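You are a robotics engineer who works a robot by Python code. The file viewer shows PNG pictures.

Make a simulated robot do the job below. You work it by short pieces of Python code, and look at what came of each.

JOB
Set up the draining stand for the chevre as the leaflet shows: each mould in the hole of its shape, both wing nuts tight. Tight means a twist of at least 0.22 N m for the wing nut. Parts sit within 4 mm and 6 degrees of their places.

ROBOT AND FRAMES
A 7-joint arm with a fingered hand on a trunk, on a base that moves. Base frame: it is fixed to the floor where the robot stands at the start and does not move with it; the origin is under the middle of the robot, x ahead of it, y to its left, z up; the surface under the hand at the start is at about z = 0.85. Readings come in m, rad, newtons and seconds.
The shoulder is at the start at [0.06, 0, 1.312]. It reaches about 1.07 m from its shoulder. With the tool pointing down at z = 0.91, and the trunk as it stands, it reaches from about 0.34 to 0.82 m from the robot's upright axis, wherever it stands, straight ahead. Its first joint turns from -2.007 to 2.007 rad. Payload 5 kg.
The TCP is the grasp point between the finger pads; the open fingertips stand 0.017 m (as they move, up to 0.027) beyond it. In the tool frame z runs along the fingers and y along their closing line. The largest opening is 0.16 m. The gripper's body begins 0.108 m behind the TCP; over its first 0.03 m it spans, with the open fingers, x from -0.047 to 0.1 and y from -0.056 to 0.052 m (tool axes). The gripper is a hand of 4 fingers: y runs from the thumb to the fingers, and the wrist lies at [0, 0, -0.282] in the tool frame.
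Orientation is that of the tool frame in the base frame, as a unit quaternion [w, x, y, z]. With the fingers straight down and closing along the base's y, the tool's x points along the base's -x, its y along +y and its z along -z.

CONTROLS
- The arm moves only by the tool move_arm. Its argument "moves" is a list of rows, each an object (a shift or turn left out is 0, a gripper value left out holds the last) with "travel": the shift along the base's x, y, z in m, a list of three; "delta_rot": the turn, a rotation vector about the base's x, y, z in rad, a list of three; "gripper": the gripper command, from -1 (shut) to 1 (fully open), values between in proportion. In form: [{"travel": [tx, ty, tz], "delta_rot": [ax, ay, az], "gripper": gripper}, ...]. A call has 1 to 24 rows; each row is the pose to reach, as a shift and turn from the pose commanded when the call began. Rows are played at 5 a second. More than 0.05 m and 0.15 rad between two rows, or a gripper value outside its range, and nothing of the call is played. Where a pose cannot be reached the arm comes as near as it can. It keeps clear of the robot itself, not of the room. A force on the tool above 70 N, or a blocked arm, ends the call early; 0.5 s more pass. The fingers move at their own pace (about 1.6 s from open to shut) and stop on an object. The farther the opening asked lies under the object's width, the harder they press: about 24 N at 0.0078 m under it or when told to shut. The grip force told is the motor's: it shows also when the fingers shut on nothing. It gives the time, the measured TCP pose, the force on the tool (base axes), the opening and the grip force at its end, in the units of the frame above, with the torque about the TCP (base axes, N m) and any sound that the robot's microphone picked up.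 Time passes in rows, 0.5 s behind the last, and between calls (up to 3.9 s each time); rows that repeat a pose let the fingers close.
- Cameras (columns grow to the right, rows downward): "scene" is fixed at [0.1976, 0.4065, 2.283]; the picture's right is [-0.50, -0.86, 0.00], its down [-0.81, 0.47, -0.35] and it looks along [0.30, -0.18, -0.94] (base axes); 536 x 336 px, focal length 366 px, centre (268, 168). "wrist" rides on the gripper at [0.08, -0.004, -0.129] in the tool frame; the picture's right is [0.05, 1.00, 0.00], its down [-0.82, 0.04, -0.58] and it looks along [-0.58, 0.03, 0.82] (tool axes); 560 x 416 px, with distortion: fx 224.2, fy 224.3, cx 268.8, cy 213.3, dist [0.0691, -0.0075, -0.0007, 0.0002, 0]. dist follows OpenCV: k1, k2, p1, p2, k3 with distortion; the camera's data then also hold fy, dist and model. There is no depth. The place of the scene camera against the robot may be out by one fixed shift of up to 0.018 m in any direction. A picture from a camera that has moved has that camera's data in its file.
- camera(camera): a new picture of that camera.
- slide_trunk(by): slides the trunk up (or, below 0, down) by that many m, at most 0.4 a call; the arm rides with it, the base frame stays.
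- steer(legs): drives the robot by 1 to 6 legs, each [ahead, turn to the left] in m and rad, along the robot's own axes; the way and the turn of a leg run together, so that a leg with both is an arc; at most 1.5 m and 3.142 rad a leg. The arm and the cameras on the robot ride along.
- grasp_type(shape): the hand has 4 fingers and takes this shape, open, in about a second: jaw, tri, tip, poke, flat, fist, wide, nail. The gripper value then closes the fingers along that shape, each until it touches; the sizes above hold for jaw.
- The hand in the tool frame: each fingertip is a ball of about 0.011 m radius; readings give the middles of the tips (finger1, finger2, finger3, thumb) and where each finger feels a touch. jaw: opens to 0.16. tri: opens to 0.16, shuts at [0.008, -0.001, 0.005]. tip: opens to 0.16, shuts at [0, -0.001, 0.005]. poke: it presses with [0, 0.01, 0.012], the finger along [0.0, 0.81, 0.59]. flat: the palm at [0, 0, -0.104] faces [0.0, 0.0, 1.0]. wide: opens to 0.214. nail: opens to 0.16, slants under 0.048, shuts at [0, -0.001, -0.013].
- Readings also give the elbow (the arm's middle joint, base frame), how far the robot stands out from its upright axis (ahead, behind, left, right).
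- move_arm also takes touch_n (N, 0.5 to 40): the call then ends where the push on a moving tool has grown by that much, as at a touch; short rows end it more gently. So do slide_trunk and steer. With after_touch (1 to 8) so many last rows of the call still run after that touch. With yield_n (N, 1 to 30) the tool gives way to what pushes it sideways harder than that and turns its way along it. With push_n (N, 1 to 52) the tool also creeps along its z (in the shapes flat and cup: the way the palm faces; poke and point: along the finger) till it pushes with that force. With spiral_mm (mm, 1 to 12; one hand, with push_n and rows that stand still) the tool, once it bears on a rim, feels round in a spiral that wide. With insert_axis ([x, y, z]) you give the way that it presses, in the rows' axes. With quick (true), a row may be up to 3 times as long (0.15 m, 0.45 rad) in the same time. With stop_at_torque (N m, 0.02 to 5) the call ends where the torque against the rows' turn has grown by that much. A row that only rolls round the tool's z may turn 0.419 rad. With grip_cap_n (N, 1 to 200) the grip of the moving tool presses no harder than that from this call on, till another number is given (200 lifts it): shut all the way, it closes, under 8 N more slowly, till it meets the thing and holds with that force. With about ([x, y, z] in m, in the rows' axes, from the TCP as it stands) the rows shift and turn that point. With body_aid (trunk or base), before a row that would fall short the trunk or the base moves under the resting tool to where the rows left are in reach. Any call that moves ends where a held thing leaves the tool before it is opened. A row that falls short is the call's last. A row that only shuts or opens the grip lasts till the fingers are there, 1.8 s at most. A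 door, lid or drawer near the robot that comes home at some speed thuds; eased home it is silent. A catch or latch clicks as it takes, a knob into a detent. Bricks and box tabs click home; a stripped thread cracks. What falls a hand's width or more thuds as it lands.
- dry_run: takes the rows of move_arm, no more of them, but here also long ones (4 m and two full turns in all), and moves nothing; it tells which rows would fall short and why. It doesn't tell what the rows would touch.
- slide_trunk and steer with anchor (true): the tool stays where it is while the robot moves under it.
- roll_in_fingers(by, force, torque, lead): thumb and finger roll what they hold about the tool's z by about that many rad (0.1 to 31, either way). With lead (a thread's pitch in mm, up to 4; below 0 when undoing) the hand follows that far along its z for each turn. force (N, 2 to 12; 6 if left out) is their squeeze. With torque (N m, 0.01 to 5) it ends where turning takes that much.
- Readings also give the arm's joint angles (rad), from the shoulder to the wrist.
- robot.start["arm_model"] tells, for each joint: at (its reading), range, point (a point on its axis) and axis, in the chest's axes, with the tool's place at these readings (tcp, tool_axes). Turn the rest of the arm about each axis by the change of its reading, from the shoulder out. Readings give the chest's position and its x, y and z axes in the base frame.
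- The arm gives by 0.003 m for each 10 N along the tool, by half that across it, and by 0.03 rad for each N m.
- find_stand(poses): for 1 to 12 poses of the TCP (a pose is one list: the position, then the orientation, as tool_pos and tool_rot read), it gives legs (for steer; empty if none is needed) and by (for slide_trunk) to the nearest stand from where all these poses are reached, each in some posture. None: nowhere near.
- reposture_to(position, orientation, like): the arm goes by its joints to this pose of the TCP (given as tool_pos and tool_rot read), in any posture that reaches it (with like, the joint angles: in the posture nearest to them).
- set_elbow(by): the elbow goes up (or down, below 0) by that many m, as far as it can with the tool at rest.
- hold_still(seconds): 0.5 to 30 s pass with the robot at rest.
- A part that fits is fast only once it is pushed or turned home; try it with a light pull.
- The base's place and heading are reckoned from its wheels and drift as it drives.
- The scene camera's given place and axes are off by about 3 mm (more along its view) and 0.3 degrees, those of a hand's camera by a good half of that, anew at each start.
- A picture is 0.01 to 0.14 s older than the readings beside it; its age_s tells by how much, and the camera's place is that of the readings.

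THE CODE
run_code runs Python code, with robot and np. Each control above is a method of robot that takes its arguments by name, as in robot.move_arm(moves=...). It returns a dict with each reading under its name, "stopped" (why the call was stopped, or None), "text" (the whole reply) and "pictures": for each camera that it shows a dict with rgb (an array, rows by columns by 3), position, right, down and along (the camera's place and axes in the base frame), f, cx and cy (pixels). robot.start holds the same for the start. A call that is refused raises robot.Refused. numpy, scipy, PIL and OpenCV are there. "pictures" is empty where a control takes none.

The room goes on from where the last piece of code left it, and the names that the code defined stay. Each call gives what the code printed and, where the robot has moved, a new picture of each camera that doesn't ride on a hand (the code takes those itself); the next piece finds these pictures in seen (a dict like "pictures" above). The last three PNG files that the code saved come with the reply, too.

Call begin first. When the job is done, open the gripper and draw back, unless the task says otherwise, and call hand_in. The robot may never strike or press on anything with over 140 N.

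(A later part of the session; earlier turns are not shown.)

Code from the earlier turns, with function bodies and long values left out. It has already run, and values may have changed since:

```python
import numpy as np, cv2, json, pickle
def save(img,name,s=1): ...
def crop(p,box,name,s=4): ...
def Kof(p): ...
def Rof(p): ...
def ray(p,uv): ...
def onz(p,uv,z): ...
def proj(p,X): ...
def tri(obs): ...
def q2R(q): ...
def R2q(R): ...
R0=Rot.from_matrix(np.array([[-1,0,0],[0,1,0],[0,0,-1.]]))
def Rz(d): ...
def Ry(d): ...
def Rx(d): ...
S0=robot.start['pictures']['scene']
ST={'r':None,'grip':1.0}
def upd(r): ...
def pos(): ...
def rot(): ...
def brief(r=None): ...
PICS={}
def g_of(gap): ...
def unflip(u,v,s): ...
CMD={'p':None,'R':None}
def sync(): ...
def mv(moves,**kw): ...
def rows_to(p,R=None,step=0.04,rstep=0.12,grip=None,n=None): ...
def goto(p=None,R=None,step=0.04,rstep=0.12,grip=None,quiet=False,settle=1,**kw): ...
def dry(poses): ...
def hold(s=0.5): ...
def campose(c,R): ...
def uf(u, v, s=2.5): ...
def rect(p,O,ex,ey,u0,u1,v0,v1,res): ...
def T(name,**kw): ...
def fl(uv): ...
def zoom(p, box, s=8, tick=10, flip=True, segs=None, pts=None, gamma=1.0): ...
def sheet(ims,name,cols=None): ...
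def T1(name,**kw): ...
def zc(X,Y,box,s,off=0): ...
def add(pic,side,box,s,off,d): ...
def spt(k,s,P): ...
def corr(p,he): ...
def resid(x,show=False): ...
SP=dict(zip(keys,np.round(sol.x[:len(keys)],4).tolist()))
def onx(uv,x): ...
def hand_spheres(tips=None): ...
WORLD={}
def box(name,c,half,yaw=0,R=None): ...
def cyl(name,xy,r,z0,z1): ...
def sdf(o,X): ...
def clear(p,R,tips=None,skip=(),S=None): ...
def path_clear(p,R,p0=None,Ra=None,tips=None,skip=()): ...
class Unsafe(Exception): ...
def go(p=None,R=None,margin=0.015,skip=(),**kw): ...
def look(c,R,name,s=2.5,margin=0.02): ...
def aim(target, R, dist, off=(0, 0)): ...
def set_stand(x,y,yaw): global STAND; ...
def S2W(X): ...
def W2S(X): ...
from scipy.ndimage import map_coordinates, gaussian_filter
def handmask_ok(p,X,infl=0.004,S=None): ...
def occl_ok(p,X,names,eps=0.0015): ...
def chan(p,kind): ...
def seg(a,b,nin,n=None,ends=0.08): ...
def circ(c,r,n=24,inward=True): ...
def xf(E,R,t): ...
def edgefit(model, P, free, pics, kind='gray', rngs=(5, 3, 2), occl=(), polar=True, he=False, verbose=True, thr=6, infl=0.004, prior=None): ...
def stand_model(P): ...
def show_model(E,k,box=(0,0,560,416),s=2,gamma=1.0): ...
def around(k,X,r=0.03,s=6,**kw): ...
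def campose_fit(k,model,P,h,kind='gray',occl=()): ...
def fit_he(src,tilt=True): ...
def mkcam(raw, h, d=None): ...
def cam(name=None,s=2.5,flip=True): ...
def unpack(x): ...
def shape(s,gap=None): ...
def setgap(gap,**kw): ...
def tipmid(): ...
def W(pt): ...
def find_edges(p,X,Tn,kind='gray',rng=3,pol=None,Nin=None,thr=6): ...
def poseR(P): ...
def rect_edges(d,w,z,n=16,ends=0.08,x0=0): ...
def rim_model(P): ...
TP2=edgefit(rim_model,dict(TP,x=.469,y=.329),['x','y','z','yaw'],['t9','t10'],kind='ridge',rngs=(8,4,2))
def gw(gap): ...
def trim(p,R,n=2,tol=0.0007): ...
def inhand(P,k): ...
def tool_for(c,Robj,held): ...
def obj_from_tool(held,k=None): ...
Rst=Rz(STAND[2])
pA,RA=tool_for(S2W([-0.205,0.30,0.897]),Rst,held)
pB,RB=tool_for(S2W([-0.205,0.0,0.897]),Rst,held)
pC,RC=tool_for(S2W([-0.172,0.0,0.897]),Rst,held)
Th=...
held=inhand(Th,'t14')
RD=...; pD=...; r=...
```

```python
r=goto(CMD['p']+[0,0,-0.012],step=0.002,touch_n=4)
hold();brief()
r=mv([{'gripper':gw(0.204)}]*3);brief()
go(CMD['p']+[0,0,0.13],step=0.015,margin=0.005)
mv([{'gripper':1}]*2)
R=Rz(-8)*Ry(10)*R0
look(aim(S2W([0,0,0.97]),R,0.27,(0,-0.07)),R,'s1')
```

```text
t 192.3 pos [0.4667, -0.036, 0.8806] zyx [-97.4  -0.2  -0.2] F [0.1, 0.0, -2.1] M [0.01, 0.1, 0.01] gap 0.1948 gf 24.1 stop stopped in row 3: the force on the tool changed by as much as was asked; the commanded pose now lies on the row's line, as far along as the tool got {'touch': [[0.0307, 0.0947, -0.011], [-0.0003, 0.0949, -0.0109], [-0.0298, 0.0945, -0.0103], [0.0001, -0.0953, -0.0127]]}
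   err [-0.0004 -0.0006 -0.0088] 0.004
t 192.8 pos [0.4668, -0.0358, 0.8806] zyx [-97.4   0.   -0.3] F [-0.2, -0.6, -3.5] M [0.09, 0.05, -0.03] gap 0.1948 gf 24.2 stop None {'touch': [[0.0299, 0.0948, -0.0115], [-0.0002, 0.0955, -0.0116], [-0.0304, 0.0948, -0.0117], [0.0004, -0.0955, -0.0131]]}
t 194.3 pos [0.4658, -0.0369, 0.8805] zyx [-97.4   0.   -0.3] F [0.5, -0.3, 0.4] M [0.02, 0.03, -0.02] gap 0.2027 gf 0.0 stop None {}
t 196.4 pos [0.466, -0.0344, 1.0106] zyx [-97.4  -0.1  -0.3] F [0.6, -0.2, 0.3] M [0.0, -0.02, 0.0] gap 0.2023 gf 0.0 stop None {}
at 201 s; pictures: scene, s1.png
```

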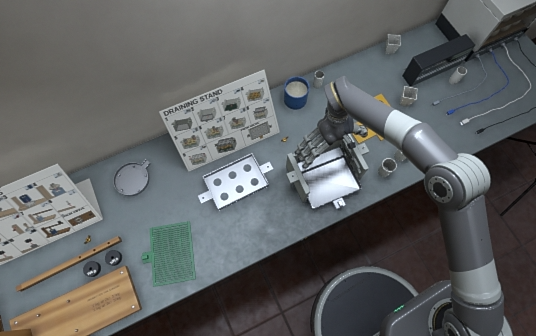

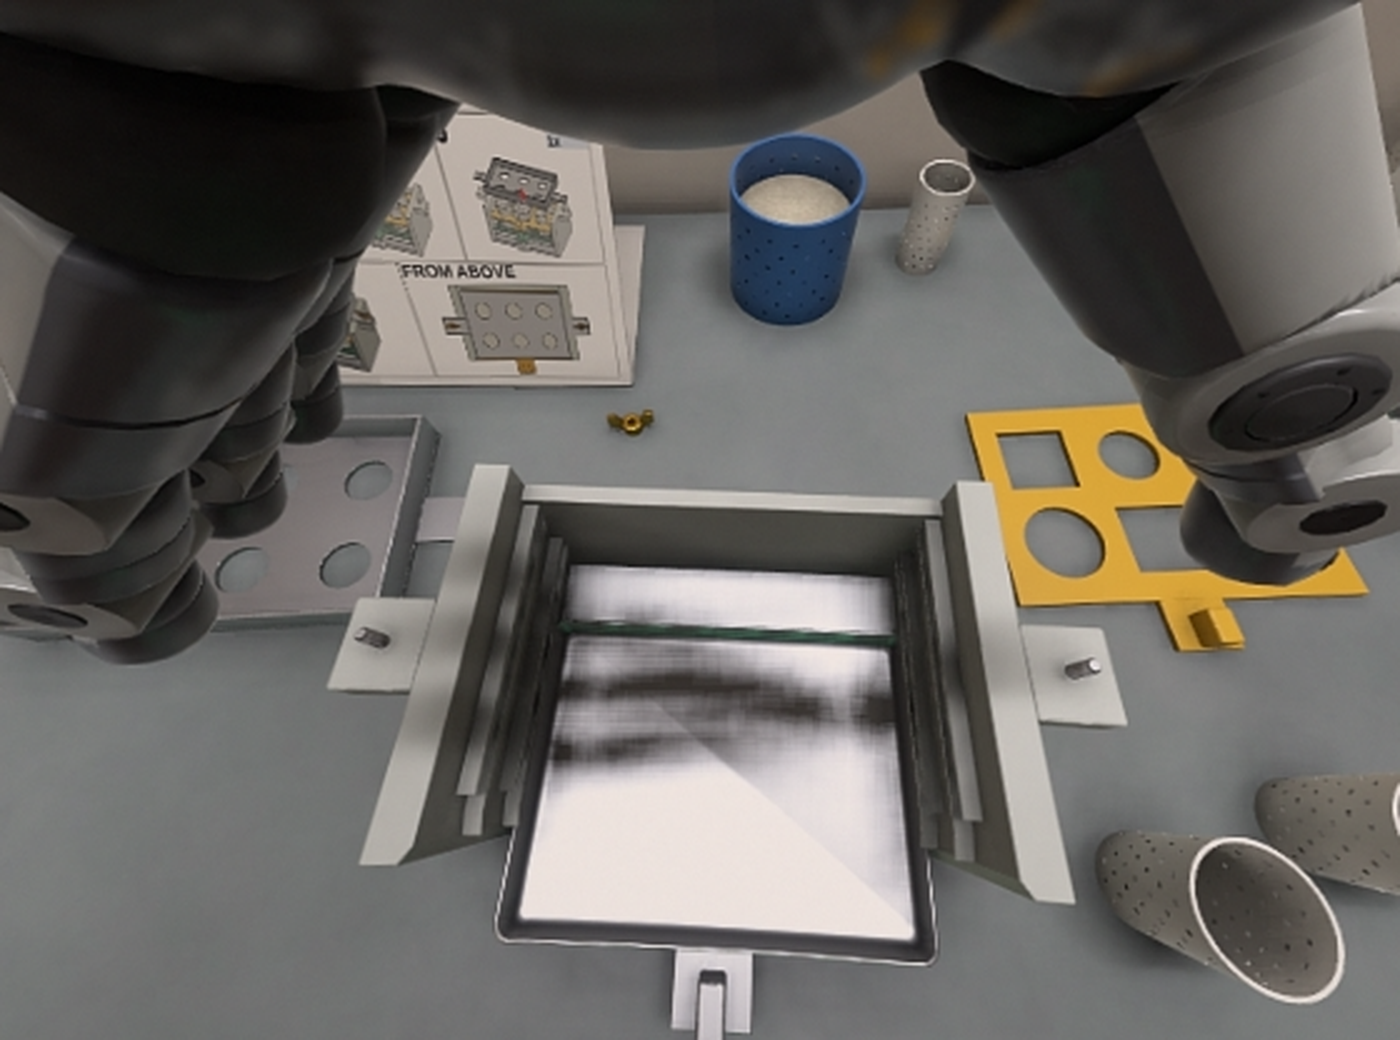

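```python
def fit_stand(pics,rngs=(5,3,2),free=('x','y','yaw','dz')):
    global SP
    P=edgefit(stand_model,dict(SP,dz=SP.get('dz',0)),list(free),pics,occl=('standL','standR'),rngs=rngs)
    return P
Ps=fit_stand(['s1'])
ZT=0.850;box('table',[0.65,0,ZT-0.02],[0.325,2,0.02],-4.3)
c=S2W([-0.048,0,0.8915])
Tn=edgefit(rim_model,dict(TP2,x=c[0],y=c[1],z=c[2],yaw=STAND[2]),['x','y','yaw'],['s1'],kind='ridge',occl=('standL','standR','standrailL','standrailR'))
print(W2S([Tn['x'],Tn['y'],Tn['z']]))
Rp=Rz(STAND[2])*R0
go(S2W([-0.2,0,1.08]),Rp,quiet=True)
shape('jaw',0.005);t3=np.array(ST['r']['fingertips'][2]);print(t3)
def tcp_for(X,R,pt): return np.array(X)-R.apply(pt)
a=tcp_for(S2W([-0.16-0.011-0.012,0,0.882]),Rp,t3)
go(a+[0,0,0.06],Rp,quiet=True);go(a,Rp,margin=0.008,step=0.02);trim(a,Rp)
cam('s2',2)
```

```text
{'x': 0.5308, 'y': -0.0423, 'yaw': -7.8214, 'dz': 0.0001} 
   [('s1', 199, 0.08)]
{'x': 0.4826, 'y': -0.036, 'yaw': -7.7745} 
   [('s1', 43, 0.19)]
[-0.0483  0.0004  0.8915]
[-0.0294  0.0101  0.0051]
t 210.0 pos [0.3199, -0.0231, 0.8878] zyx [-7.5  0.1 -0.2] F [-0.6, 0.2, 0.4] M [0.0, 0.03, 0.0] gap 0.0048 gf 0.0 stop None {}
at 212 s; pictures: scene, s2.png
```

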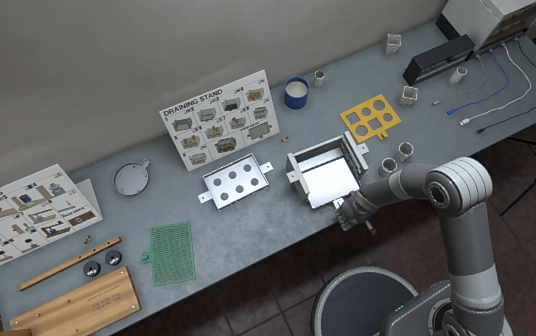

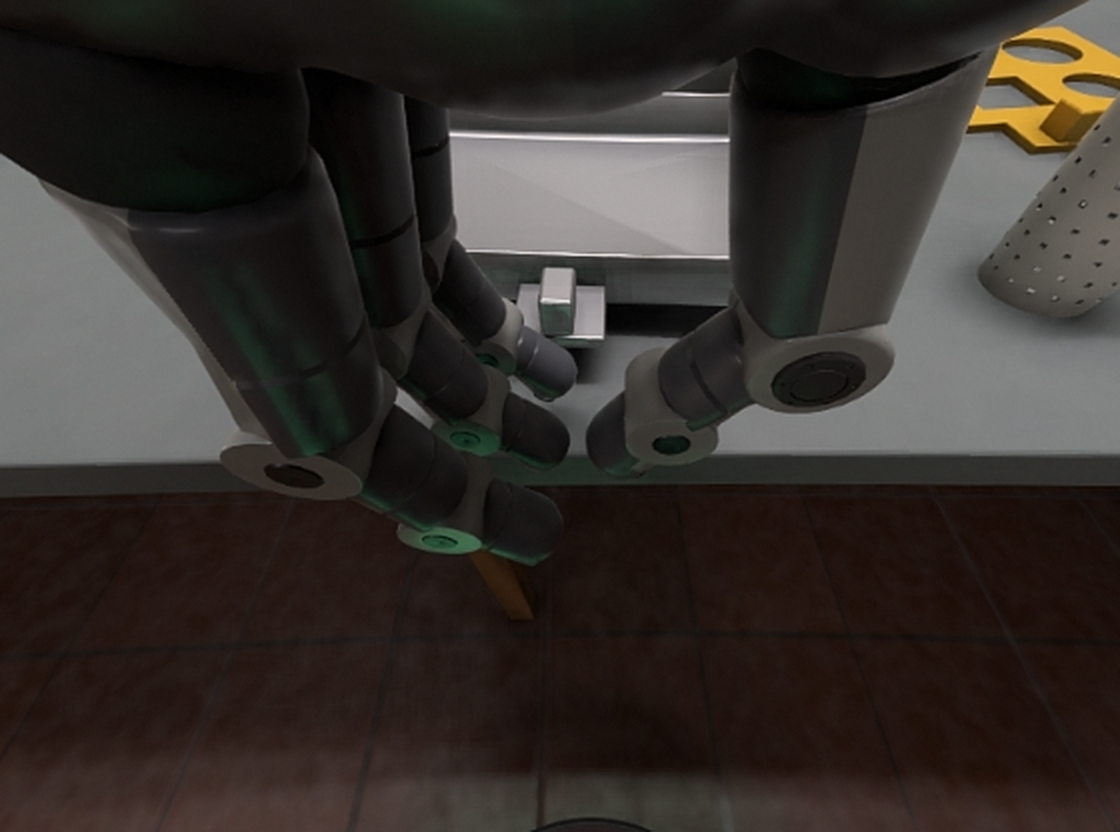

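```python
b=tcp_for(S2W([-0.116-0.011-0.004,0,0.882]),Rp,t3)
r=goto(b,Rp,step=0.005,touch_n=6);print(W2S(W(ST['r']['fingertips'][2])))
if not r['stopped']:
    b=tcp_for(S2W([-0.116-0.011+0.005,0,0.882]),Rp,t3)
    r=goto(b,Rp,step=0.001,touch_n=3.5);print(W2S(W(ST['r']['fingertips'][2])))
goto(CMD['p']+Rst.apply([-0.02,0,0]),step=0.01,quiet=True)
go(CMD['p']+[0,0,0.15],quiet=True)
shape('wide');mv([{'gripper':1}]*2)
R=Rz(-8)*Ry(10)*R0
look(aim(S2W([-0.01,0,0.97]),R,0.27,(0,-0.06)),R,'s3')
Ps=fit_stand(['s3'])
c=S2W([-0.004,0,0.8915])
Tn=edgefit(rim_model,dict(TP2,x=c[0],y=c[1],z=c[2],yaw=STAND[2]),['x','yaw'],['s3'],kind='ridge',occl=('standL','standR','standrailL','standrailR'))
print(W2S([Tn['x'],Tn['y'],Tn['z']]))
```

```text
t 214.8 pos [0.3693, -0.0328, 0.8867] zyx [-7.6 -0.1  0.1] F [-0.7, -0.3, 0.2] M [0.01, -0.01, 0.01] gap 0.0053 gf 0.0 stop None {'touch': [None, None, [-0.0403, 0.0155, 0.0074], None]}
[-0.1317  0.0009  0.8804]
t 217.5 pos [0.3749, -0.0348, 0.8875] zyx [-7.7 -0.1  0.2] F [-2.5, 0.1, 0.7] M [0.02, -0.03, 0.0] gap 0.0053 gf 0.0 stop stopped in row 11: the force on the tool changed by as much as was asked; the commanded pose now lies on the row's line, as far along as the tool got {'touch': [None, None, [-0.0388, 0.0141, 0.0069], None]}
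   err [ 0.0042  0.0022 -0.0004] 0.004
[-0.124  -0.0011  0.8821]
{'x': 0.5298, 'y': -0.0426, 'yaw': -7.7653, 'dz': -0.0001} 
   [('s3', 200, 0.08)]
{'x': 0.5253, 'yaw': -7.9422} 
   [('s3', 44, 0.24)]
[-0.0052 -0.0002  0.8915]
at 223 s; pictures: scene, s3.png
```

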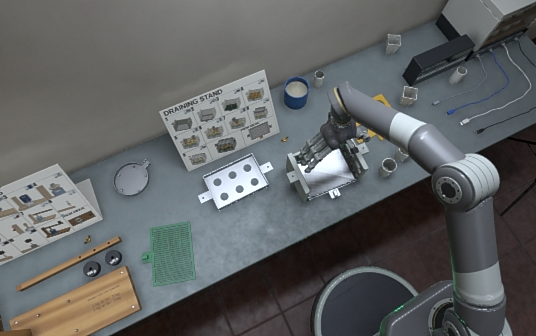

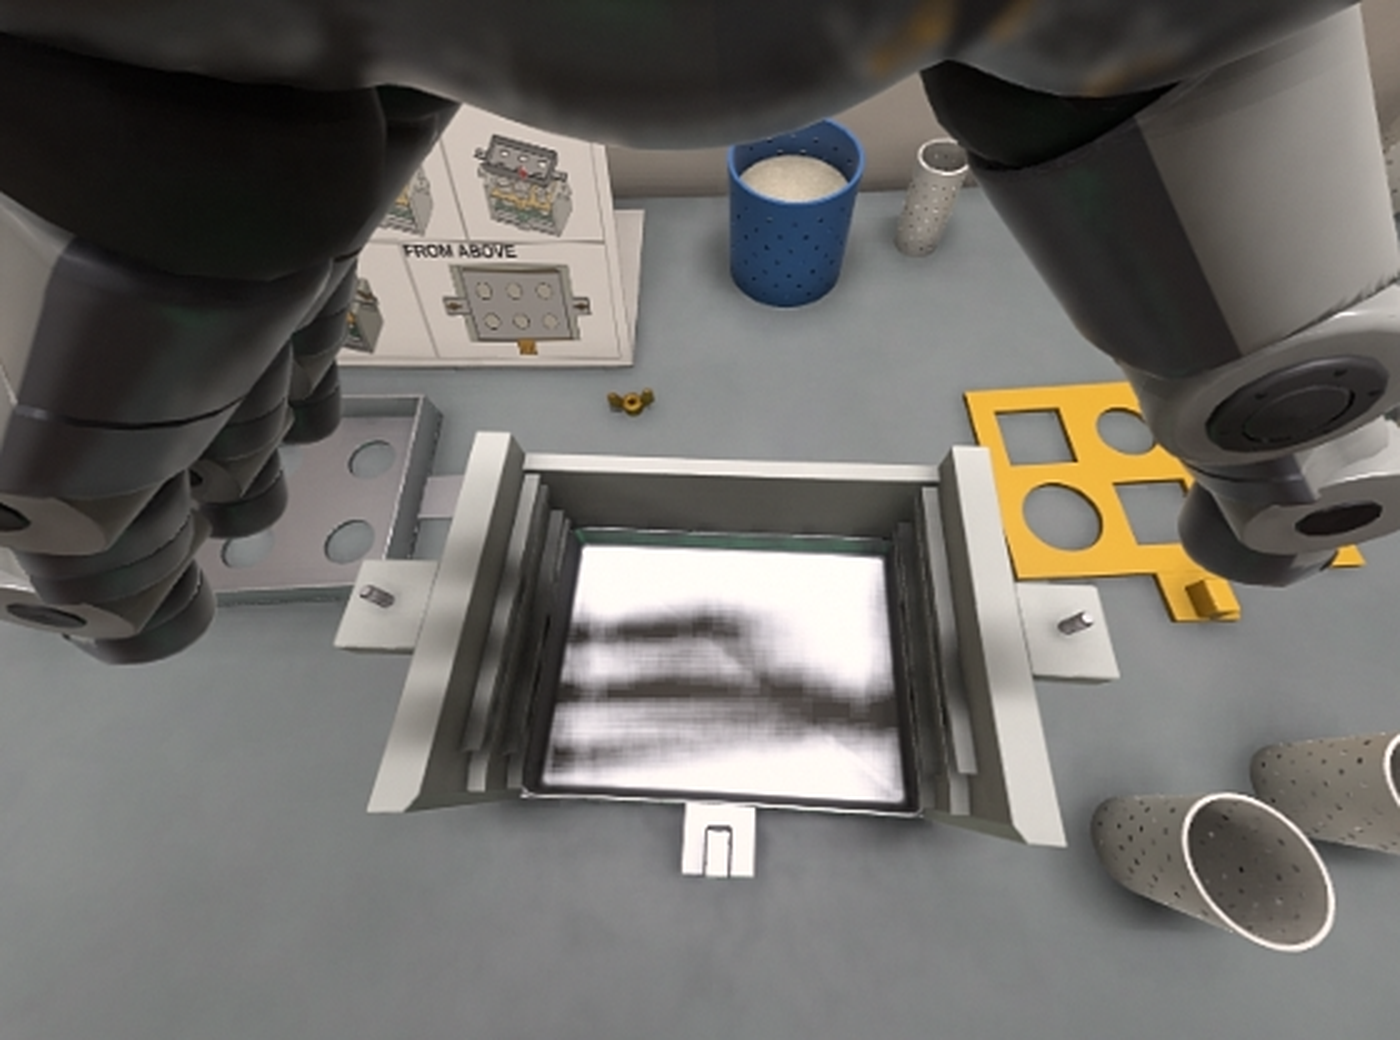

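```python
for k,v in dict(hb=(435,770),c1=(450,685),c2=(570,664),c3=(587,835),c4=(461,858),w1=(340,773),w2=(275,806),bar=(360,716),board1=(378,798),board2=(424,930),nut2=(262,718),leaf2=(308,657),leaf2b=(272,536),disc=(393,535)).items(): print(k,onz(S0,np.array(v)/3,0.857))
box('tray',S2W([-0.004,0,0.878]),[0.079,0.11,0.014],STAND[2]);box('trayh',S2W([-0.1,0,0.882]),[0.017,0.02,0.01],STAND[2])
go([0.33,-0.02,1.20],R0)
def drive(legs):
    r=upd(robot.steer(legs=legs));hold(0.5);sync()
    print('base',ST['r']['robot x, y, heading'],'stop',r['stopped'],'tool',ST['r']['tool_pos'],ST['r']['stands out'])
    return r
drive([[0,1.40],[0.41,0],[0,-1.40]])
```

```text
hb [0.5861 0.7229 0.857 ]
c1 [0.6767 0.6623 0.857 ]
c2 [0.6228 0.5148 0.857 ]
c3 [0.4175 0.5911 0.857 ]
c4 [0.4715 0.7379 0.857 ]
w1 [0.6434 0.8286 0.857 ]
w2 [0.6465 0.9144 0.857 ]
bar [0.6981 0.7792 0.857 ]
board1 [0.5904 0.7988 0.857 ]
board2 [0.4177 0.8105 0.857 ]
nut2 [0.7595 0.8896 0.857 ]
leaf2 [0.8051 0.809  0.857 ]
leaf2b [0.9892 0.7899 0.857 ]
disc [0.9069 0.646  0.857 ]
t 225.4 pos [0.3302, -0.0191, 1.1997] zyx [ 0.2 -0.  -0.2] F [-0.4, 0.2, -0.2] M [-0.01, -0.02, -0.01] gap 0.2131 gf 0.1 stop None {}
base [-0.0744, 0.4029, -0.042] stop None tool [0.412, 0.3644, 1.1995] [0.544, 0.302, 0.345, 0.345]
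at 235 s; pictures: scene
```

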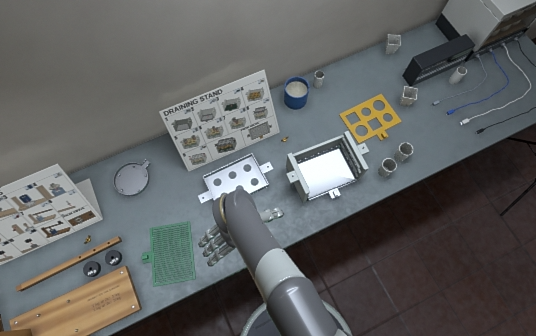

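```python
lib9=r'''
def shift_world(old,new):
    # rigid transform that takes the stand from pose old to pose new, applied to all things
    G=Rz(new[2]-old[2]);t=np.array([new[0],new[1],0])-G.apply([old[0],old[1],0])
    for k,o in list(WORLD.items()):
        if o[0]=='b': WORLD[k]=('b',G.apply(o[1])+t,o[2],G*o[3])
        else: WORLD[k]=('c',(G.apply(np.r_[o[1],0])+t)[:2],o[2],o[3],o[4])
    return G,t
def coarse_stand(k,span=0.04,yspan=4):
    p=PICS[k];g=gaussian_filter(chan(p,'gray'),1.0);best=(-1e9,)
    for dy in np.arange(-yspan,yspan+.1,1.0):
        E=stand_model(dict(SP,yaw=SP['yaw']+dy));E=E[handmask_ok(p,E[:,:3],0.008)]
        for dx in np.arange(-span,span+1e-6,0.003):
            for dyy in np.arange(-span,span+1e-6,0.003):
                X=E[:,:3]+[dx,dyy,0]
                uv=proj(p,np.vstack([X+E[:,6:9]*0.003,X-E[:,6:9]*0.003]))
                v=map_coordinates(g,[uv[:,1],uv[:,0]],order=1,mode='nearest');d=np.clip(v[:len(X)]-v[len(X):],-40,40).sum()
                if d>best[0]: best=(d,dx,dyy,dy)
    return best
def reloc(pics,coarse=True,world=True):
    global SP
    P=dict(SP)
    if coarse:
        b=coarse_stand(pics[0]);print('coarse',np.round(b,3));P.update(x=P['x']+b[1],y=P['y']+b[2],yaw=P['yaw']+b[3])
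    old=STAND.copy()
    keep=dict(WORLD);set_stand(P['x'],P['y'],P['yaw'])
    P=edgefit(stand_model,dict(P,dz=0),['x','y','yaw','dz'],pics,occl=('standL','standR'))
    WORLD.update(keep)
    new=np.array([P['x'],P['y'],P['yaw']])
    Gt=shift_world(old,new) if world else None
    SP.update(x=P['x'],y=P['y'],yaw=P['yaw']);set_stand(*new)
    print('stand',new,'change',new-old)
    return Gt
'''
open('/workdir/lib9.py','w').write(lib9);exec(lib9)
box('board',[0.51,1.05,0.865],[0.09,0.25,0.015],-4);cyl('w1',(0.643,0.829),0.03,ZT,0.87);cyl('w2',(0.646,0.914),0.03,ZT,0.87)
box('bar',[0.70,0.97,0.86],[0.012,0.2,0.012],-2);box('leaf2',[0.9,1.02,0.98],[0.1,0.215,0.14],-4)
R=Rz(-30)*Ry(5)*R0
look(aim(S2W([-0.01,0,0.97]),R,0.30,(0,-0.06)),R,'s4',0,margin=0.04)
R=Rz(-70)*Ry(5)*R0
look(aim(S2W([-0.01,0,0.97]),R,0.29,(0,-0.06)),R,'s5',0,margin=0.04)
reloc(['s4','s5'])
go([0.45,0.3,1.15],Rz(-60)*R0,quiet=True)
R=Rz(-20)*Ry(10)*R0
look(aim([0.55,0.65,0.856],R,0.27,(0,-0.06)),R,'g1',margin=0.03)
print(ST['r']['joint angles'])
R=Rz(-110)*Ry(5)*R0
look(aim([0.56,0.66,0.856],R,0.25,(0,-0.05)),R,'g2',margin=0.03)
print(ST['r']['joint angles'])
```

```text
coarse [7862.638   -0.001   -0.01     0.   ]
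{'x': 0.5303, 'y': -0.0518, 'yaw': -8.0739, 'dz': 0.0003} 
   [('s4', 200, 0.15), ('s5', 200, 0.11)]
stand [ 0.5303 -0.0518 -8.0739] change [-0.0002 -0.0089 -0.3739]
[-0.182, 0.981, 0.353, 1.386, -0.525, 1.119, -1.023]
[-0.468, 0.927, -0.021, 1.499, -0.063, 0.764, 0.461]
at 250 s; pictures: scene, g1.png, g2.png
```

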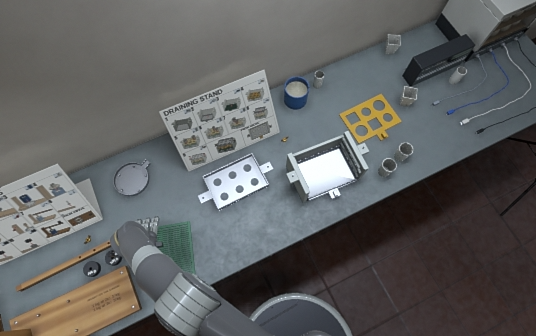

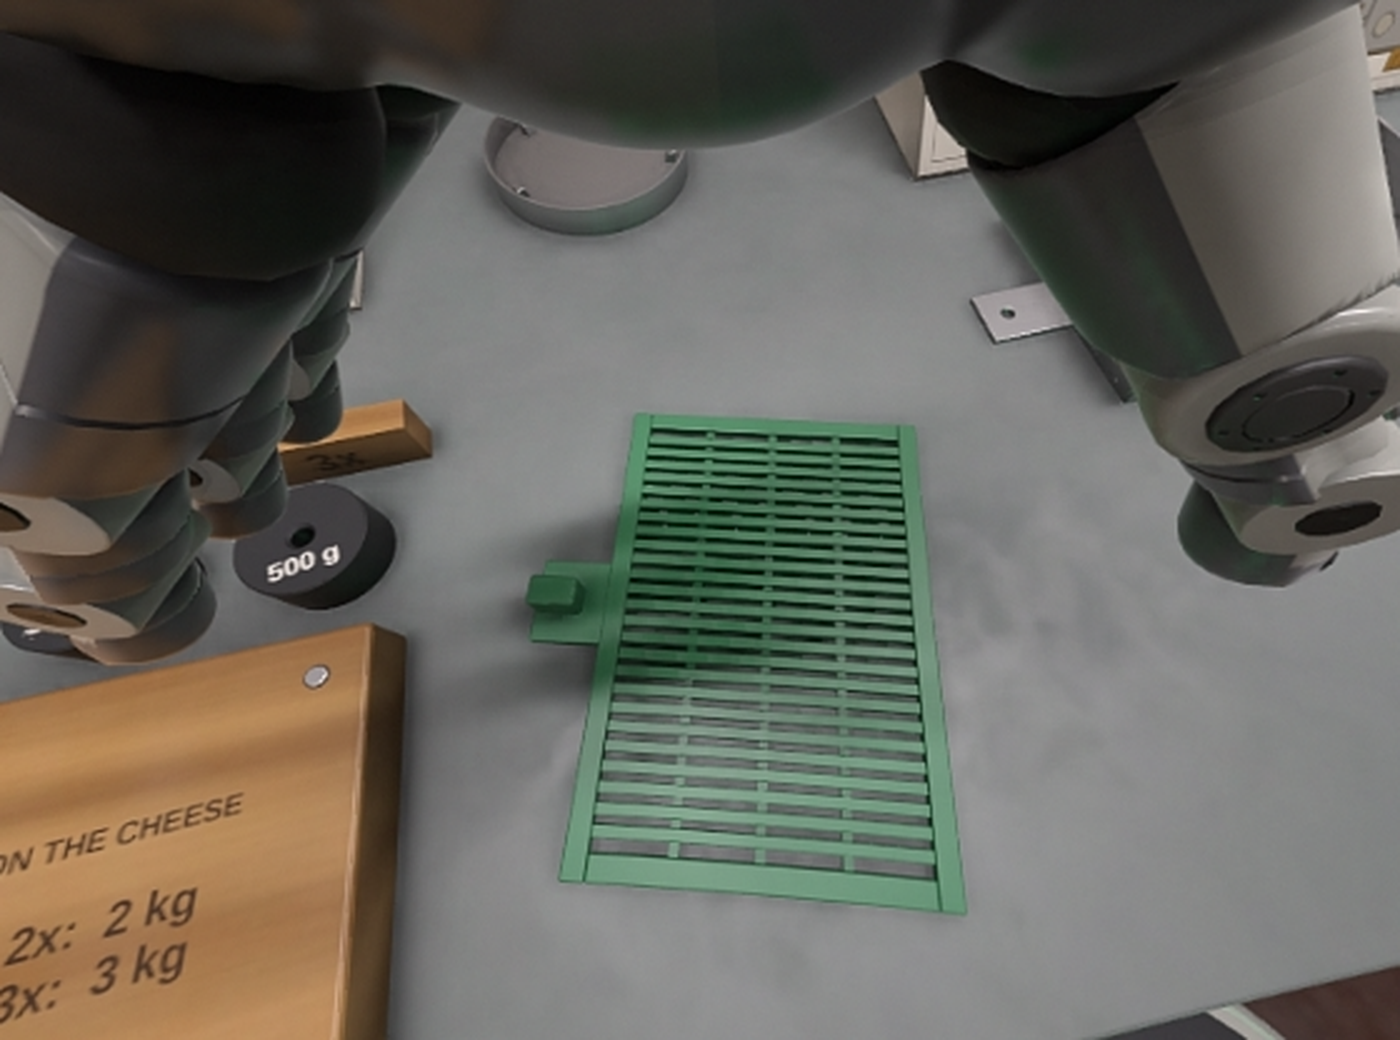

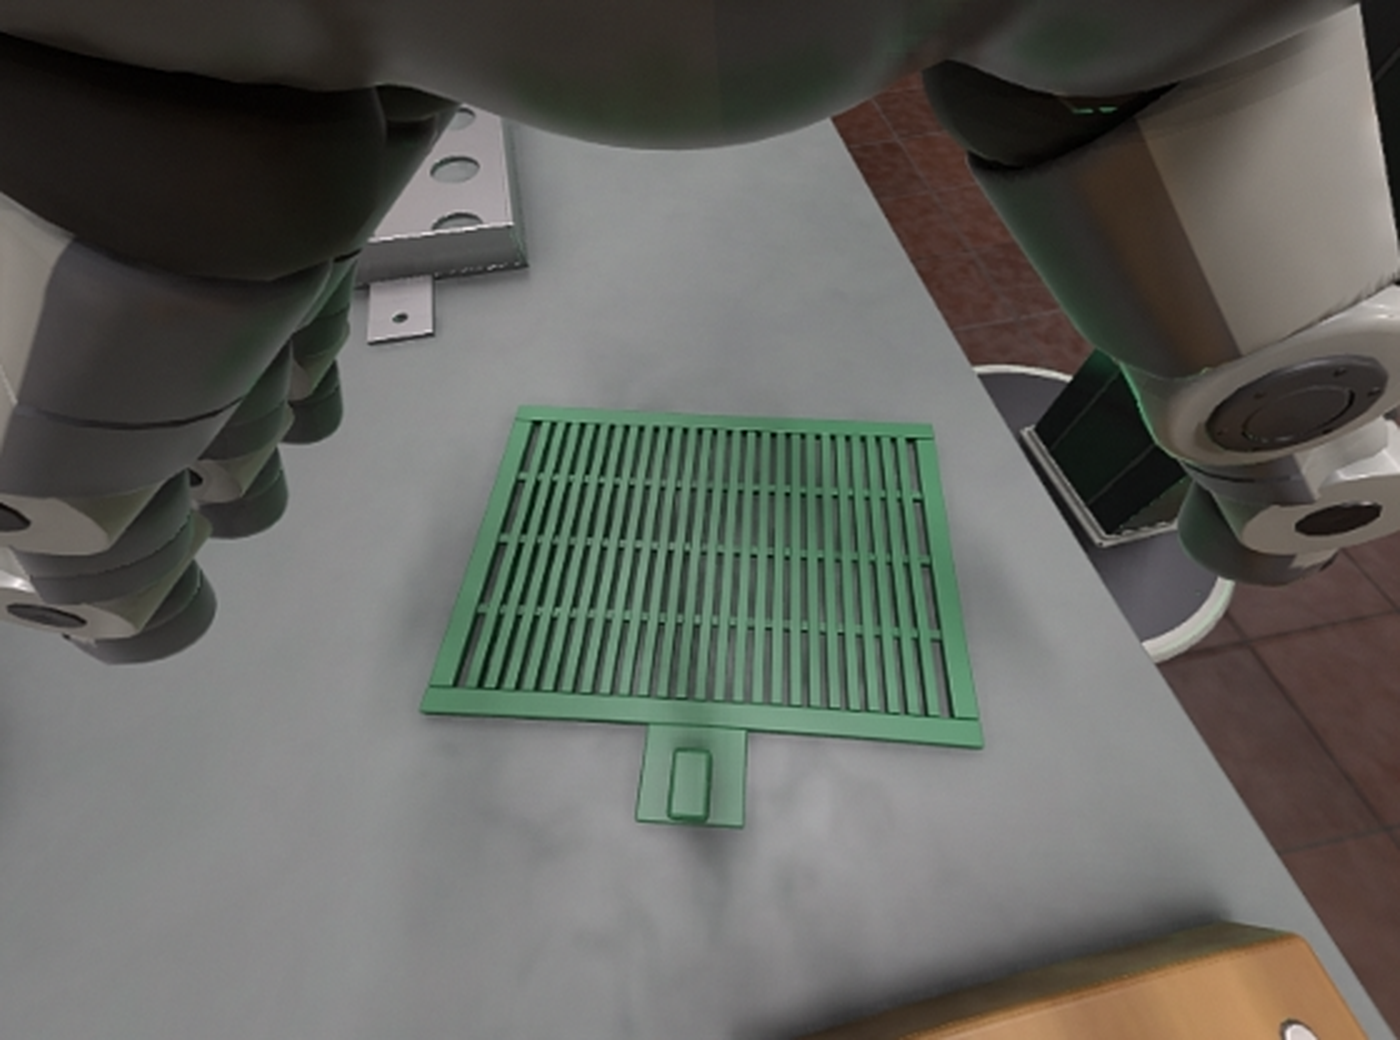

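```python
c1=T('FL',g1=(635,413),g2=(420,711));c2=T('BL',g1=(915,426),g2=(518,406));c3=T('BR',g1=(966,912),g2=(932,424));c4=T('FR',g1=(559,880),g2=(983,746))
T('tabFL',g1=(545,561),g2=(637,821));T('tabFR',g1=(530,640),g2=(744,826))
b1=T('blkTFL',g1=(531,575),g2=(670,817));b2=T('blkTFR',g1=(527,602),g2=(707,820));b3=T('blkTBL',g1=(575,577),g2=(674,750));b4=T('blkTBR',g1=(572,605),g2=(709,752))
T('board',g1=(370,624),g2=(1298,935)) 
def plate_model(P):
    o=type('o',(),P)
    L=[seg([o.d/2,-o.w/2,0],[o.d/2,o.w/2,0],[-1,0,0],24),seg([-o.d/2,-o.w/2,0],[o.d/2,-o.w/2,0],[0,1,0],20),seg([-o.d/2,o.w/2,0],[o.d/2,o.w/2,0],[0,-1,0],20),
       seg([-o.d/2,-o.w/2,0],[-o.d/2,-0.022,0],[1,0,0],10),seg([-o.d/2,0.022,0],[-o.d/2,o.w/2,0],[1,0,0],10)]
    return xf(np.vstack(L),poseR(P),[o.x,o.y,o.z])
c=(c1+c2+c3+c4)/4;d=(c2+c3-c1-c4)/2
MP=edgefit(plate_model,dict(x=c[0],y=c[1],z=c[2],yaw=np.degrees(np.arctan2(d[1],d[0])),d=0.158,w=0.22),['x','y','z','yaw','d','w'],['g1','g2'],kind='green',thr=10)
Mi=lambda X:Rz(-MP['yaw']).apply(X-[MP['x'],MP['y'],MP['z']])
print([Mi(b) for b in(b1,b2,b3,b4)])
sheet([zoom(PICS[k],around(k,(b1+b4)/2,0.03),9,gamma=.7) for k in('g1','g2')],'z1.png')
```

```text
FL [0.6866 0.6582 0.8536] [[-0.1, 0.4], [-0.6, -0.3]]
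BL [0.6319 0.5066 0.8503] [[-0.2, 0.5], [-0.5, -0.4]]
BR [0.4218 0.5888 0.8553] [[-0.1, 0.1], [-0.1, -0.0]]
FR [0.4772 0.7369 0.8537] [[-0.4, 0.5], [-0.5, -0.3]]
tabFL [0.6121 0.7224 0.8531] [[-0.3, 0.4], [-0.5, -0.3]]
tabFR [0.5749 0.7356 0.8522] [[-0.3, 0.3], [-0.4, -0.3]]
blkTFL [0.5989 0.7256 0.8715] [[-0.2, 0.2], [-0.3, -0.2]]
blkTFR [0.5872 0.73   0.8693] [[-0.1, 0.1], [-0.1, -0.1]]
blkTBL [0.5923 0.7062 0.8709] [[-0.4, 0.5], [-0.7, -0.5]]
blkTBR [0.5803 0.7103 0.8685] [[-0.4, 0.5], [-0.7, -0.5]]
board [0.5361 0.7407 1.0177] [[54.5, -16.0], [83.8, 74.2]]
{'x': 0.554, 'y': 0.6231, 'z': 0.8534, 'yaw': -110.7275, 'd': 0.16, 'w': 0.2257} 
   [('g1', 84, 0.15), ('g2', 84, 0.22)]
[array([-0.1118,  0.0058,  0.0181]), array([-0.1118, -0.0067,  0.0159]), array([-0.0912,  0.0064,  0.0175]), array([-0.0909, -0.0063,  0.0151])]
at 250 s; pictures: z1.png
```

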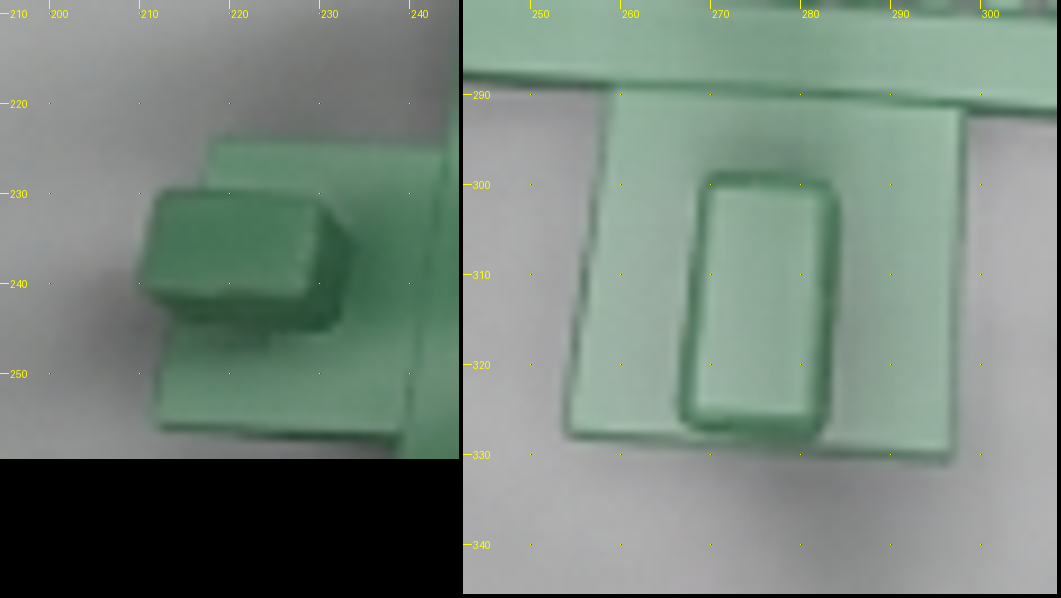

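```python
print(onz(PICS['g1'],uf(405,636),0.85),onz(PICS['g1'],uf(370,624),0.88),onz(PICS['g1'],uf(370,624),0.89))
WORLD['board']=('b',WORLD['board'][1]*[1,1,0]+[0,0,0.868],np.array([0.09,0.25,0.02]),WORLD['board'][3])
mR=Rz(MP['yaw']);mC=np.array([MP['x'],MP['y'],0])
blk=mC+mR.apply([-0.1015,0,0])
Rg=mR*Ry(-7)*Rz(-90)*R0
go([blk[0],blk[1],1.02],Rz(-155)*R0,quiet=True)
go([blk[0],blk[1],1.0],Rg,quiet=True)
shape('jaw',0.036)
print(ST['r']['joint angles'],ST['r']['fingertips'])
a=tcp_for([blk[0],blk[1],0.89],Rg,[0,-0.0005,0.005])
go(a,Rg,step=0.02,margin=0.008);print(trim(a,Rg))
p=cam('g3',0)
sheet([zoom(p,(150,130,410,310),5,tick=0,pts=[W(t) for t in ST['r']['fingertips']]+[blk+mR.apply([sx*0.0105,sy*0.006,0.871]) for sx in(1,-1) for sy in(1,-1)])],'z1.png')
```

```text
[0.5954 0.7923 0.85  ] [0.5939 0.7916 0.88  ] [0.5897 0.7863 0.89  ]
[-0.813, 1.136, -0.515, 1.075, 0.054, 1.335, 1.855] [[0.0303, 0.0279, 0.0059], [-0.0003, 0.0284, 0.0061], [-0.0295, 0.0295, 0.0056], [-0.0004, -0.0313, 0.0036]]
t 259.4 pos [0.5905, 0.7165, 0.8957] zyx [159.6   2.8  -6.6] F [0.2, 0.4, 0.5] M [0.01, -0.03, -0.02] gap 0.0363 gf 0.0 stop None {}
[-0.0004  0.0005  0.0007]
at 262 s; pictures: scene, z1.png
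```

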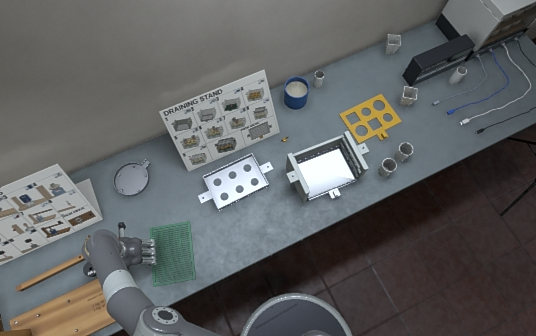

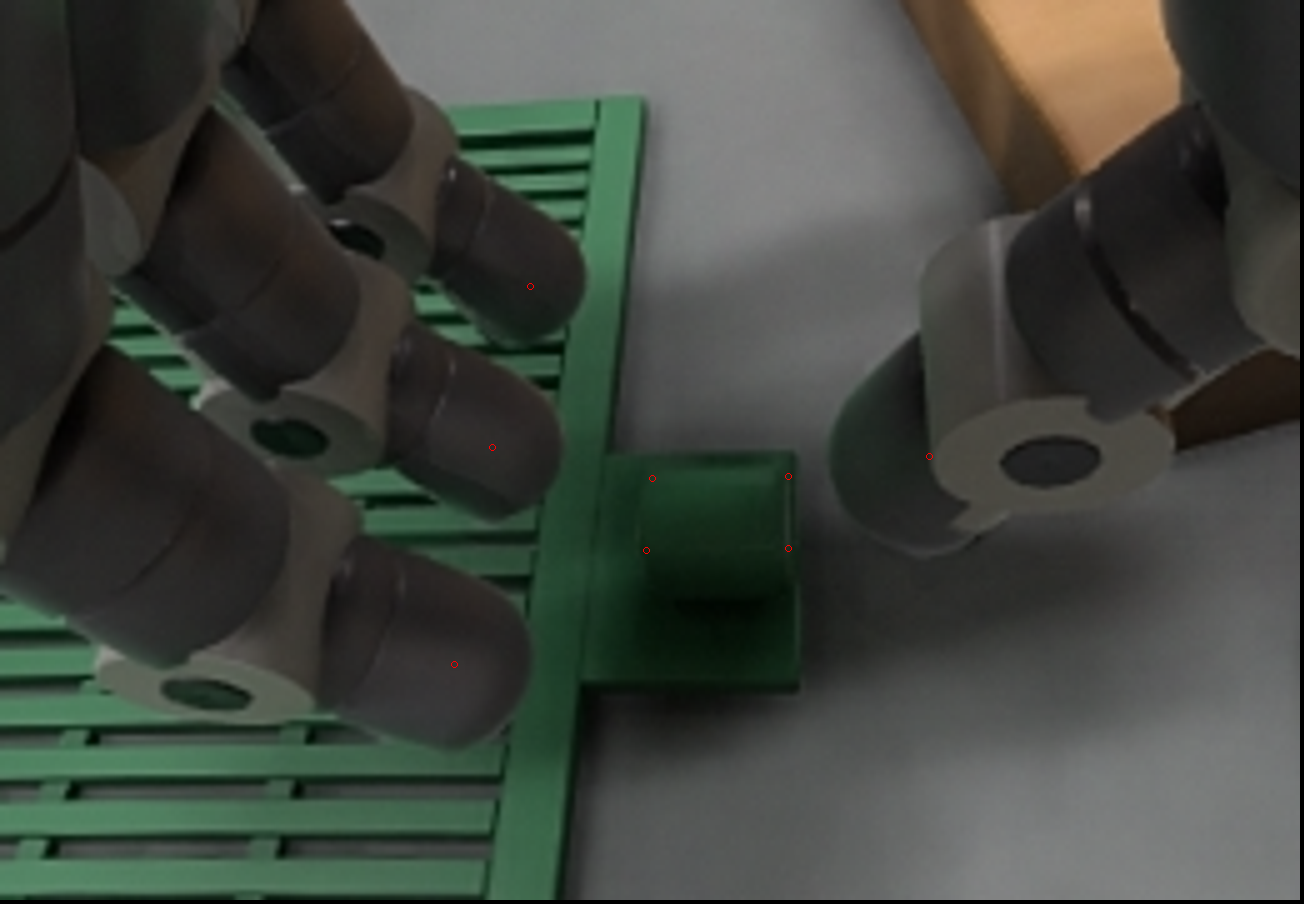

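```python
b=a+mR.apply([0.0005,0,0]);b[2]=0.862
r=goto(b,Rg,step=0.003,touch_n=2.5)
zt=pos()[2];b[2]=zt+0.0015
goto(b,Rg,quiet=True);print(trim(b,Rg,1))
r=mv([{'gripper':-1}]*3);brief();print(r['fingertips'])
p=cam('g4',0)
goto(CMD['p']+[0,0,0.012],step=0.003)
hold(1.0);brief();print(ST['r']['fingertips'])
p=cam('g5',0)
save(np.hstack([PICS['g4']['rgb'][::-1,::-1],PICS['g5']['rgb'][::-1,::-1]]),'z1.png',1.5)
```

```text
t 264.3 pos [0.5897, 0.7173, 0.8736] zyx [159.1   2.3  -6.3] F [-0.6, -0.1, 1.2] M [0.04, 0.02, -0.02] gap 0.0362 gf 0.1 stop stopped in row 10: the force on the tool changed by as much as was asked; the commanded pose now lies on the row's line, as far along as the tool got {'touch': [None, None, None, [-0.0027, -0.0335, 0.0185]]}
   err [ 0.0001  0.0004 -0.0116] 0.007
[-0.      0.0011 -0.0002]
t 267.9 pos [0.5897, 0.7168, 0.8749] zyx [159.6   2.4  -6.8] F [-0.4, 0.8, 0.1] M [-0.02, 0.03, -0.01] gap 0.0119 gf 24.4 stop None {'touch': [None, [0.0002, 0.0139, 0.0046], None, [0.0003, -0.0077, 0.0043]]}
[[0.0295, 0.0051, 0.0035], [-0.0001, 0.0206, 0.0056], [-0.0301, 0.0026, 0.0038], [0.0002, -0.0186, 0.0035]]
t 269.4 pos [0.5898, 0.7167, 0.8858] zyx [159.6   2.4  -6.8] F [0.5, -0.2, -0.4] M [0.0, 0.01, -0.03] gap 0.0087 gf 23.6 stop None {'touch': [None, [0.0, 0.0158, 0.0051], None, [0.0001, -0.0065, 0.0042]]}
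t 270.4 pos [0.5899, 0.7168, 0.8858] zyx [159.6   2.4  -6.7] F [-0.6, -0.9, 0.1] M [0.04, -0.02, -0.01] gap 0.008 gf 24.1 stop None {'touch': [None, [0.0001, 0.0157, 0.0055], None, [-0.0001, -0.0059, 0.0043]]}
[[0.0303, -0.0024, 0.0009], [-0.0003, 0.0247, 0.0066], [-0.0303, -0.0042, 0.0014], [-0.0005, -0.0166, 0.0021]]
at 270 s; pictures: scene, z1.png
```

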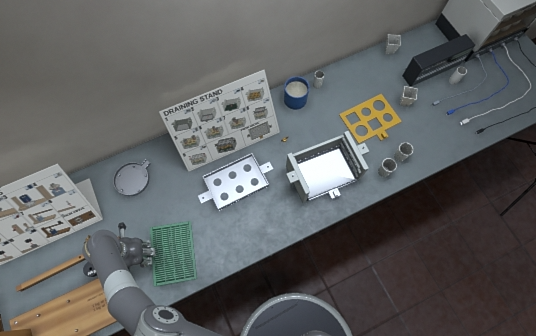

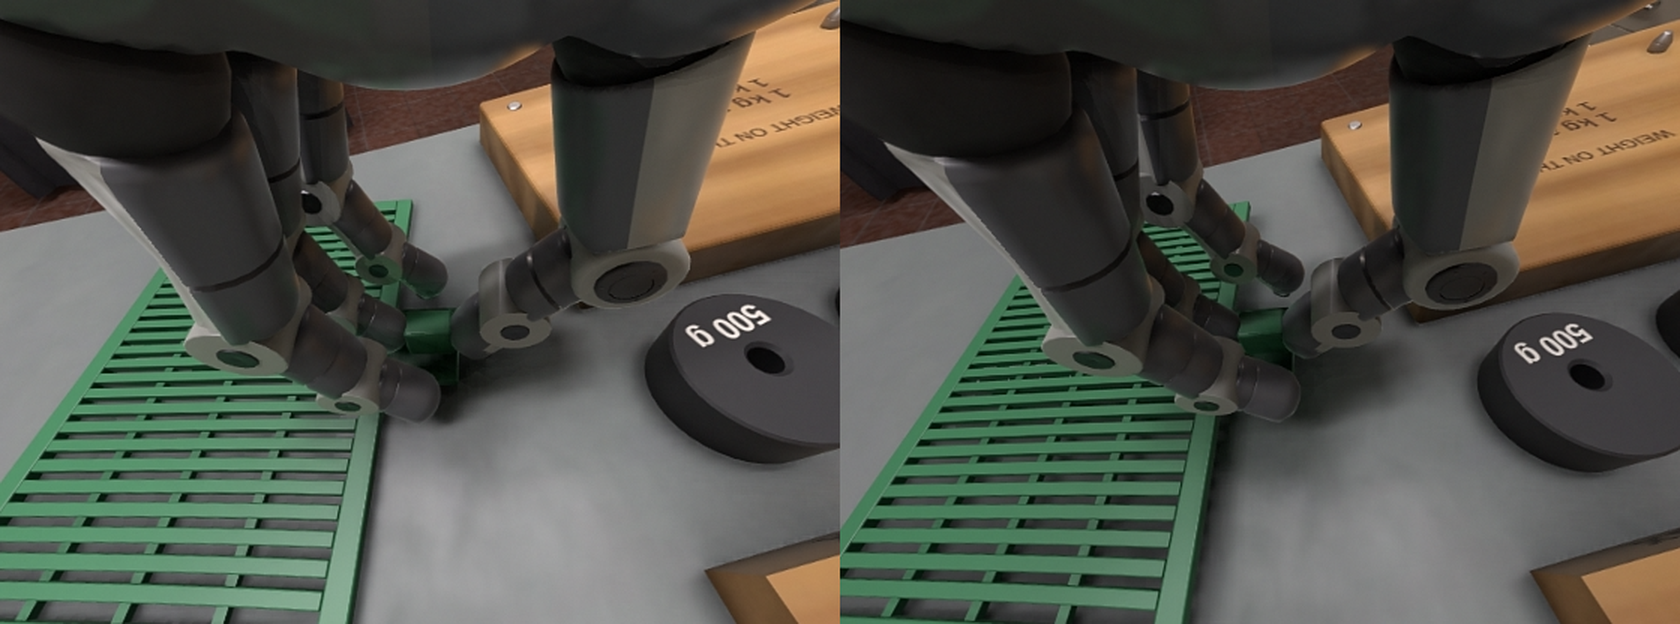

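```python
M4=edgefit(plate_model,dict(MP,pitch=0,roll=0),['x','y','z','yaw','pitch','roll'],['g4'],kind='green',thr=8,rngs=(8,5,3,2),infl=0.002)
M5=edgefit(plate_model,dict(M4,z=M4['z']+0.008),['x','y','z','yaw','pitch','roll'],['g5'],kind='green',thr=8,rngs=(10,6,3,2),infl=0.002)
sheet([show_model(plate_model(M4),'g4',s=3,box=(0,100,330,416)),show_model(plate_model(M5),'g5',s=3,box=(0,100,330,416))],'z1.png')
```

```text
{'x': 0.5494, 'y': 0.6204, 'z': 0.8542, 'yaw': -110.6481, 'pitch': -0.263, 'roll': 0.1551} 
   [('g4', 22, 0.08)]
{'x': 0.4447, 'y': 0.6315, 'z': 0.75, 'yaw': -116.1898, 'pitch': 11.7395, 'roll': -16.7511} 
   [('g5', 4, 0.0)]
at 270 s; pictures: z1.png
```

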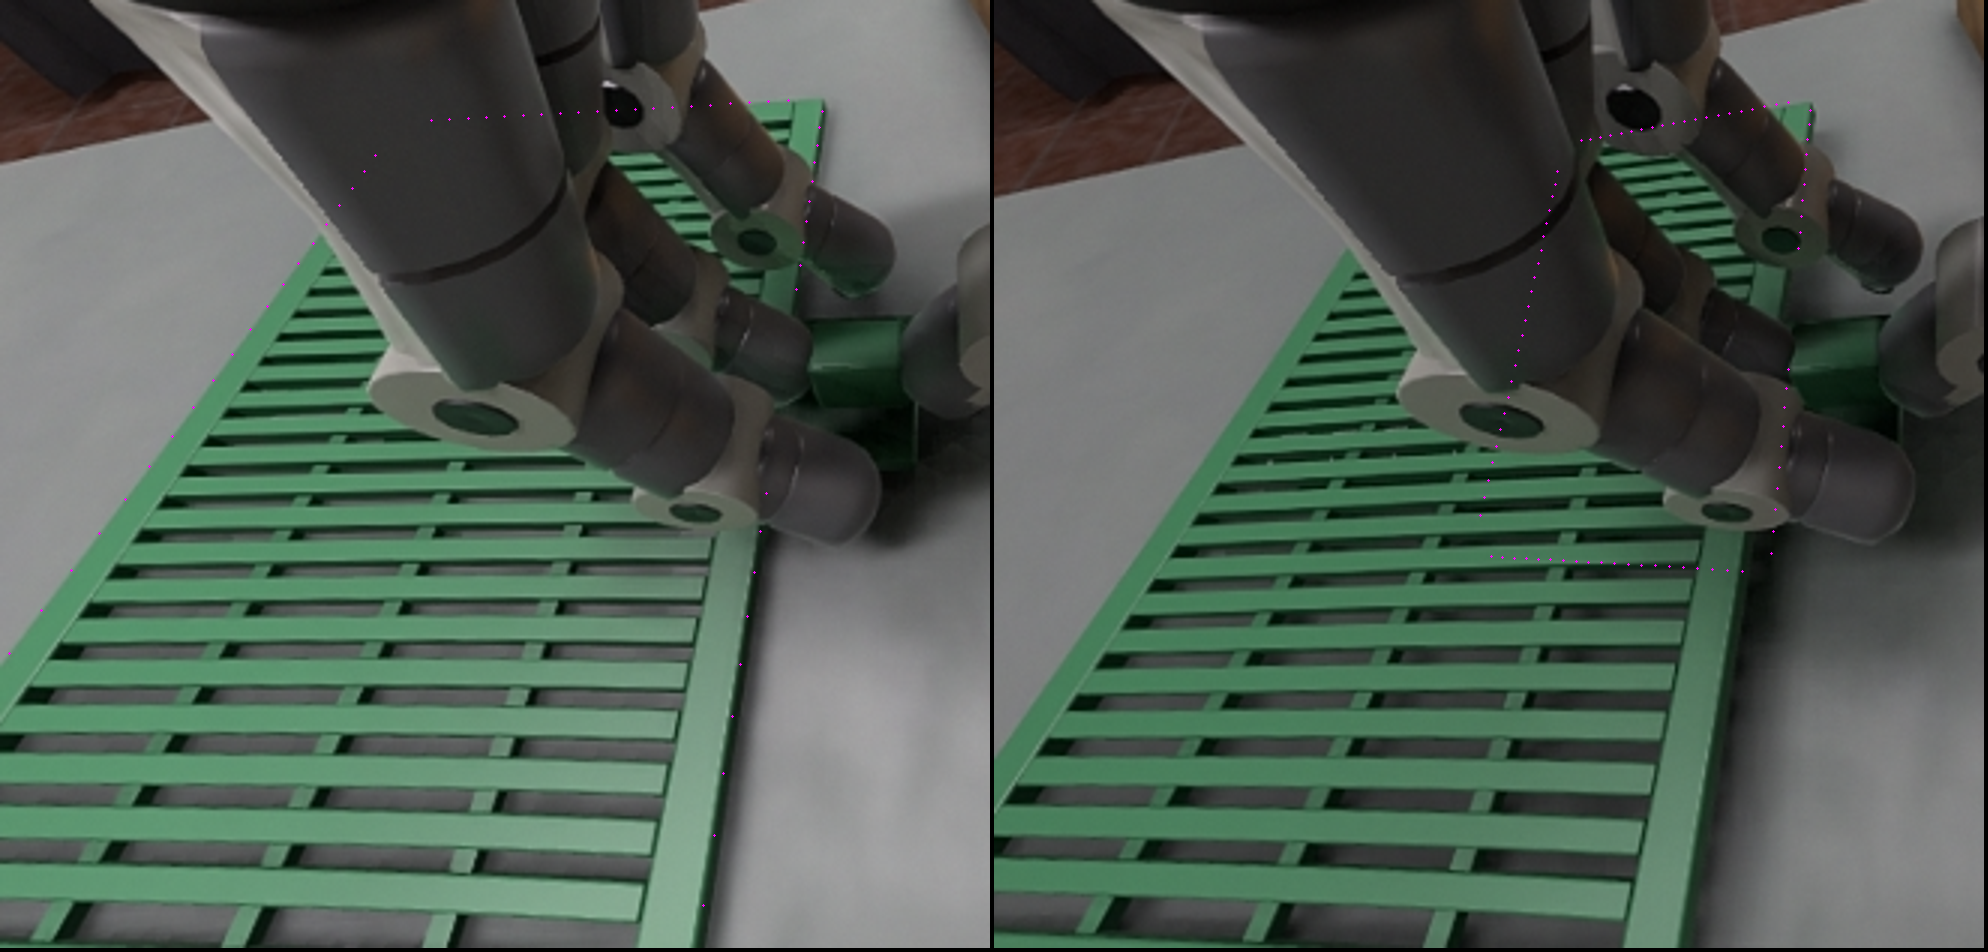

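```python
goto(CMD['p']+[0,0,-0.0115],step=0.003)
setgap(0.04);hold();
go(CMD['p']+[0,0,0.10],quiet=True,margin=0.004,step=0.02)
shape('tip');hold()
p=cam('g6',2)
MP2=edgefit(plate_model,dict(MP,x=M4['x'],y=M4['y'],z=0.8542),['x','y','yaw'],['g6'],kind='green',thr=8,rngs=(6,3,2))
sheet([show_model(plate_model(MP2),'g6',s=2)],'z1.png')
```

```text
t 271.5 pos [0.5879, 0.7182, 0.8742] zyx [159.6   2.4  -7. ] F [0.3, -1.0, 0.4] M [-0.07, 0.02, 0.02] gap 0.0068 gf 24.1 stop None {'touch': [None, [-0.0006, 0.0151, 0.0058], None, [-0.0004, -0.0066, 0.0035]]}
{'x': 0.5517, 'y': 0.6183, 'yaw': -110.4467} 
   [('g6', 58, 0.08)]
at 277 s; pictures: scene, g6.png, z1.png
```

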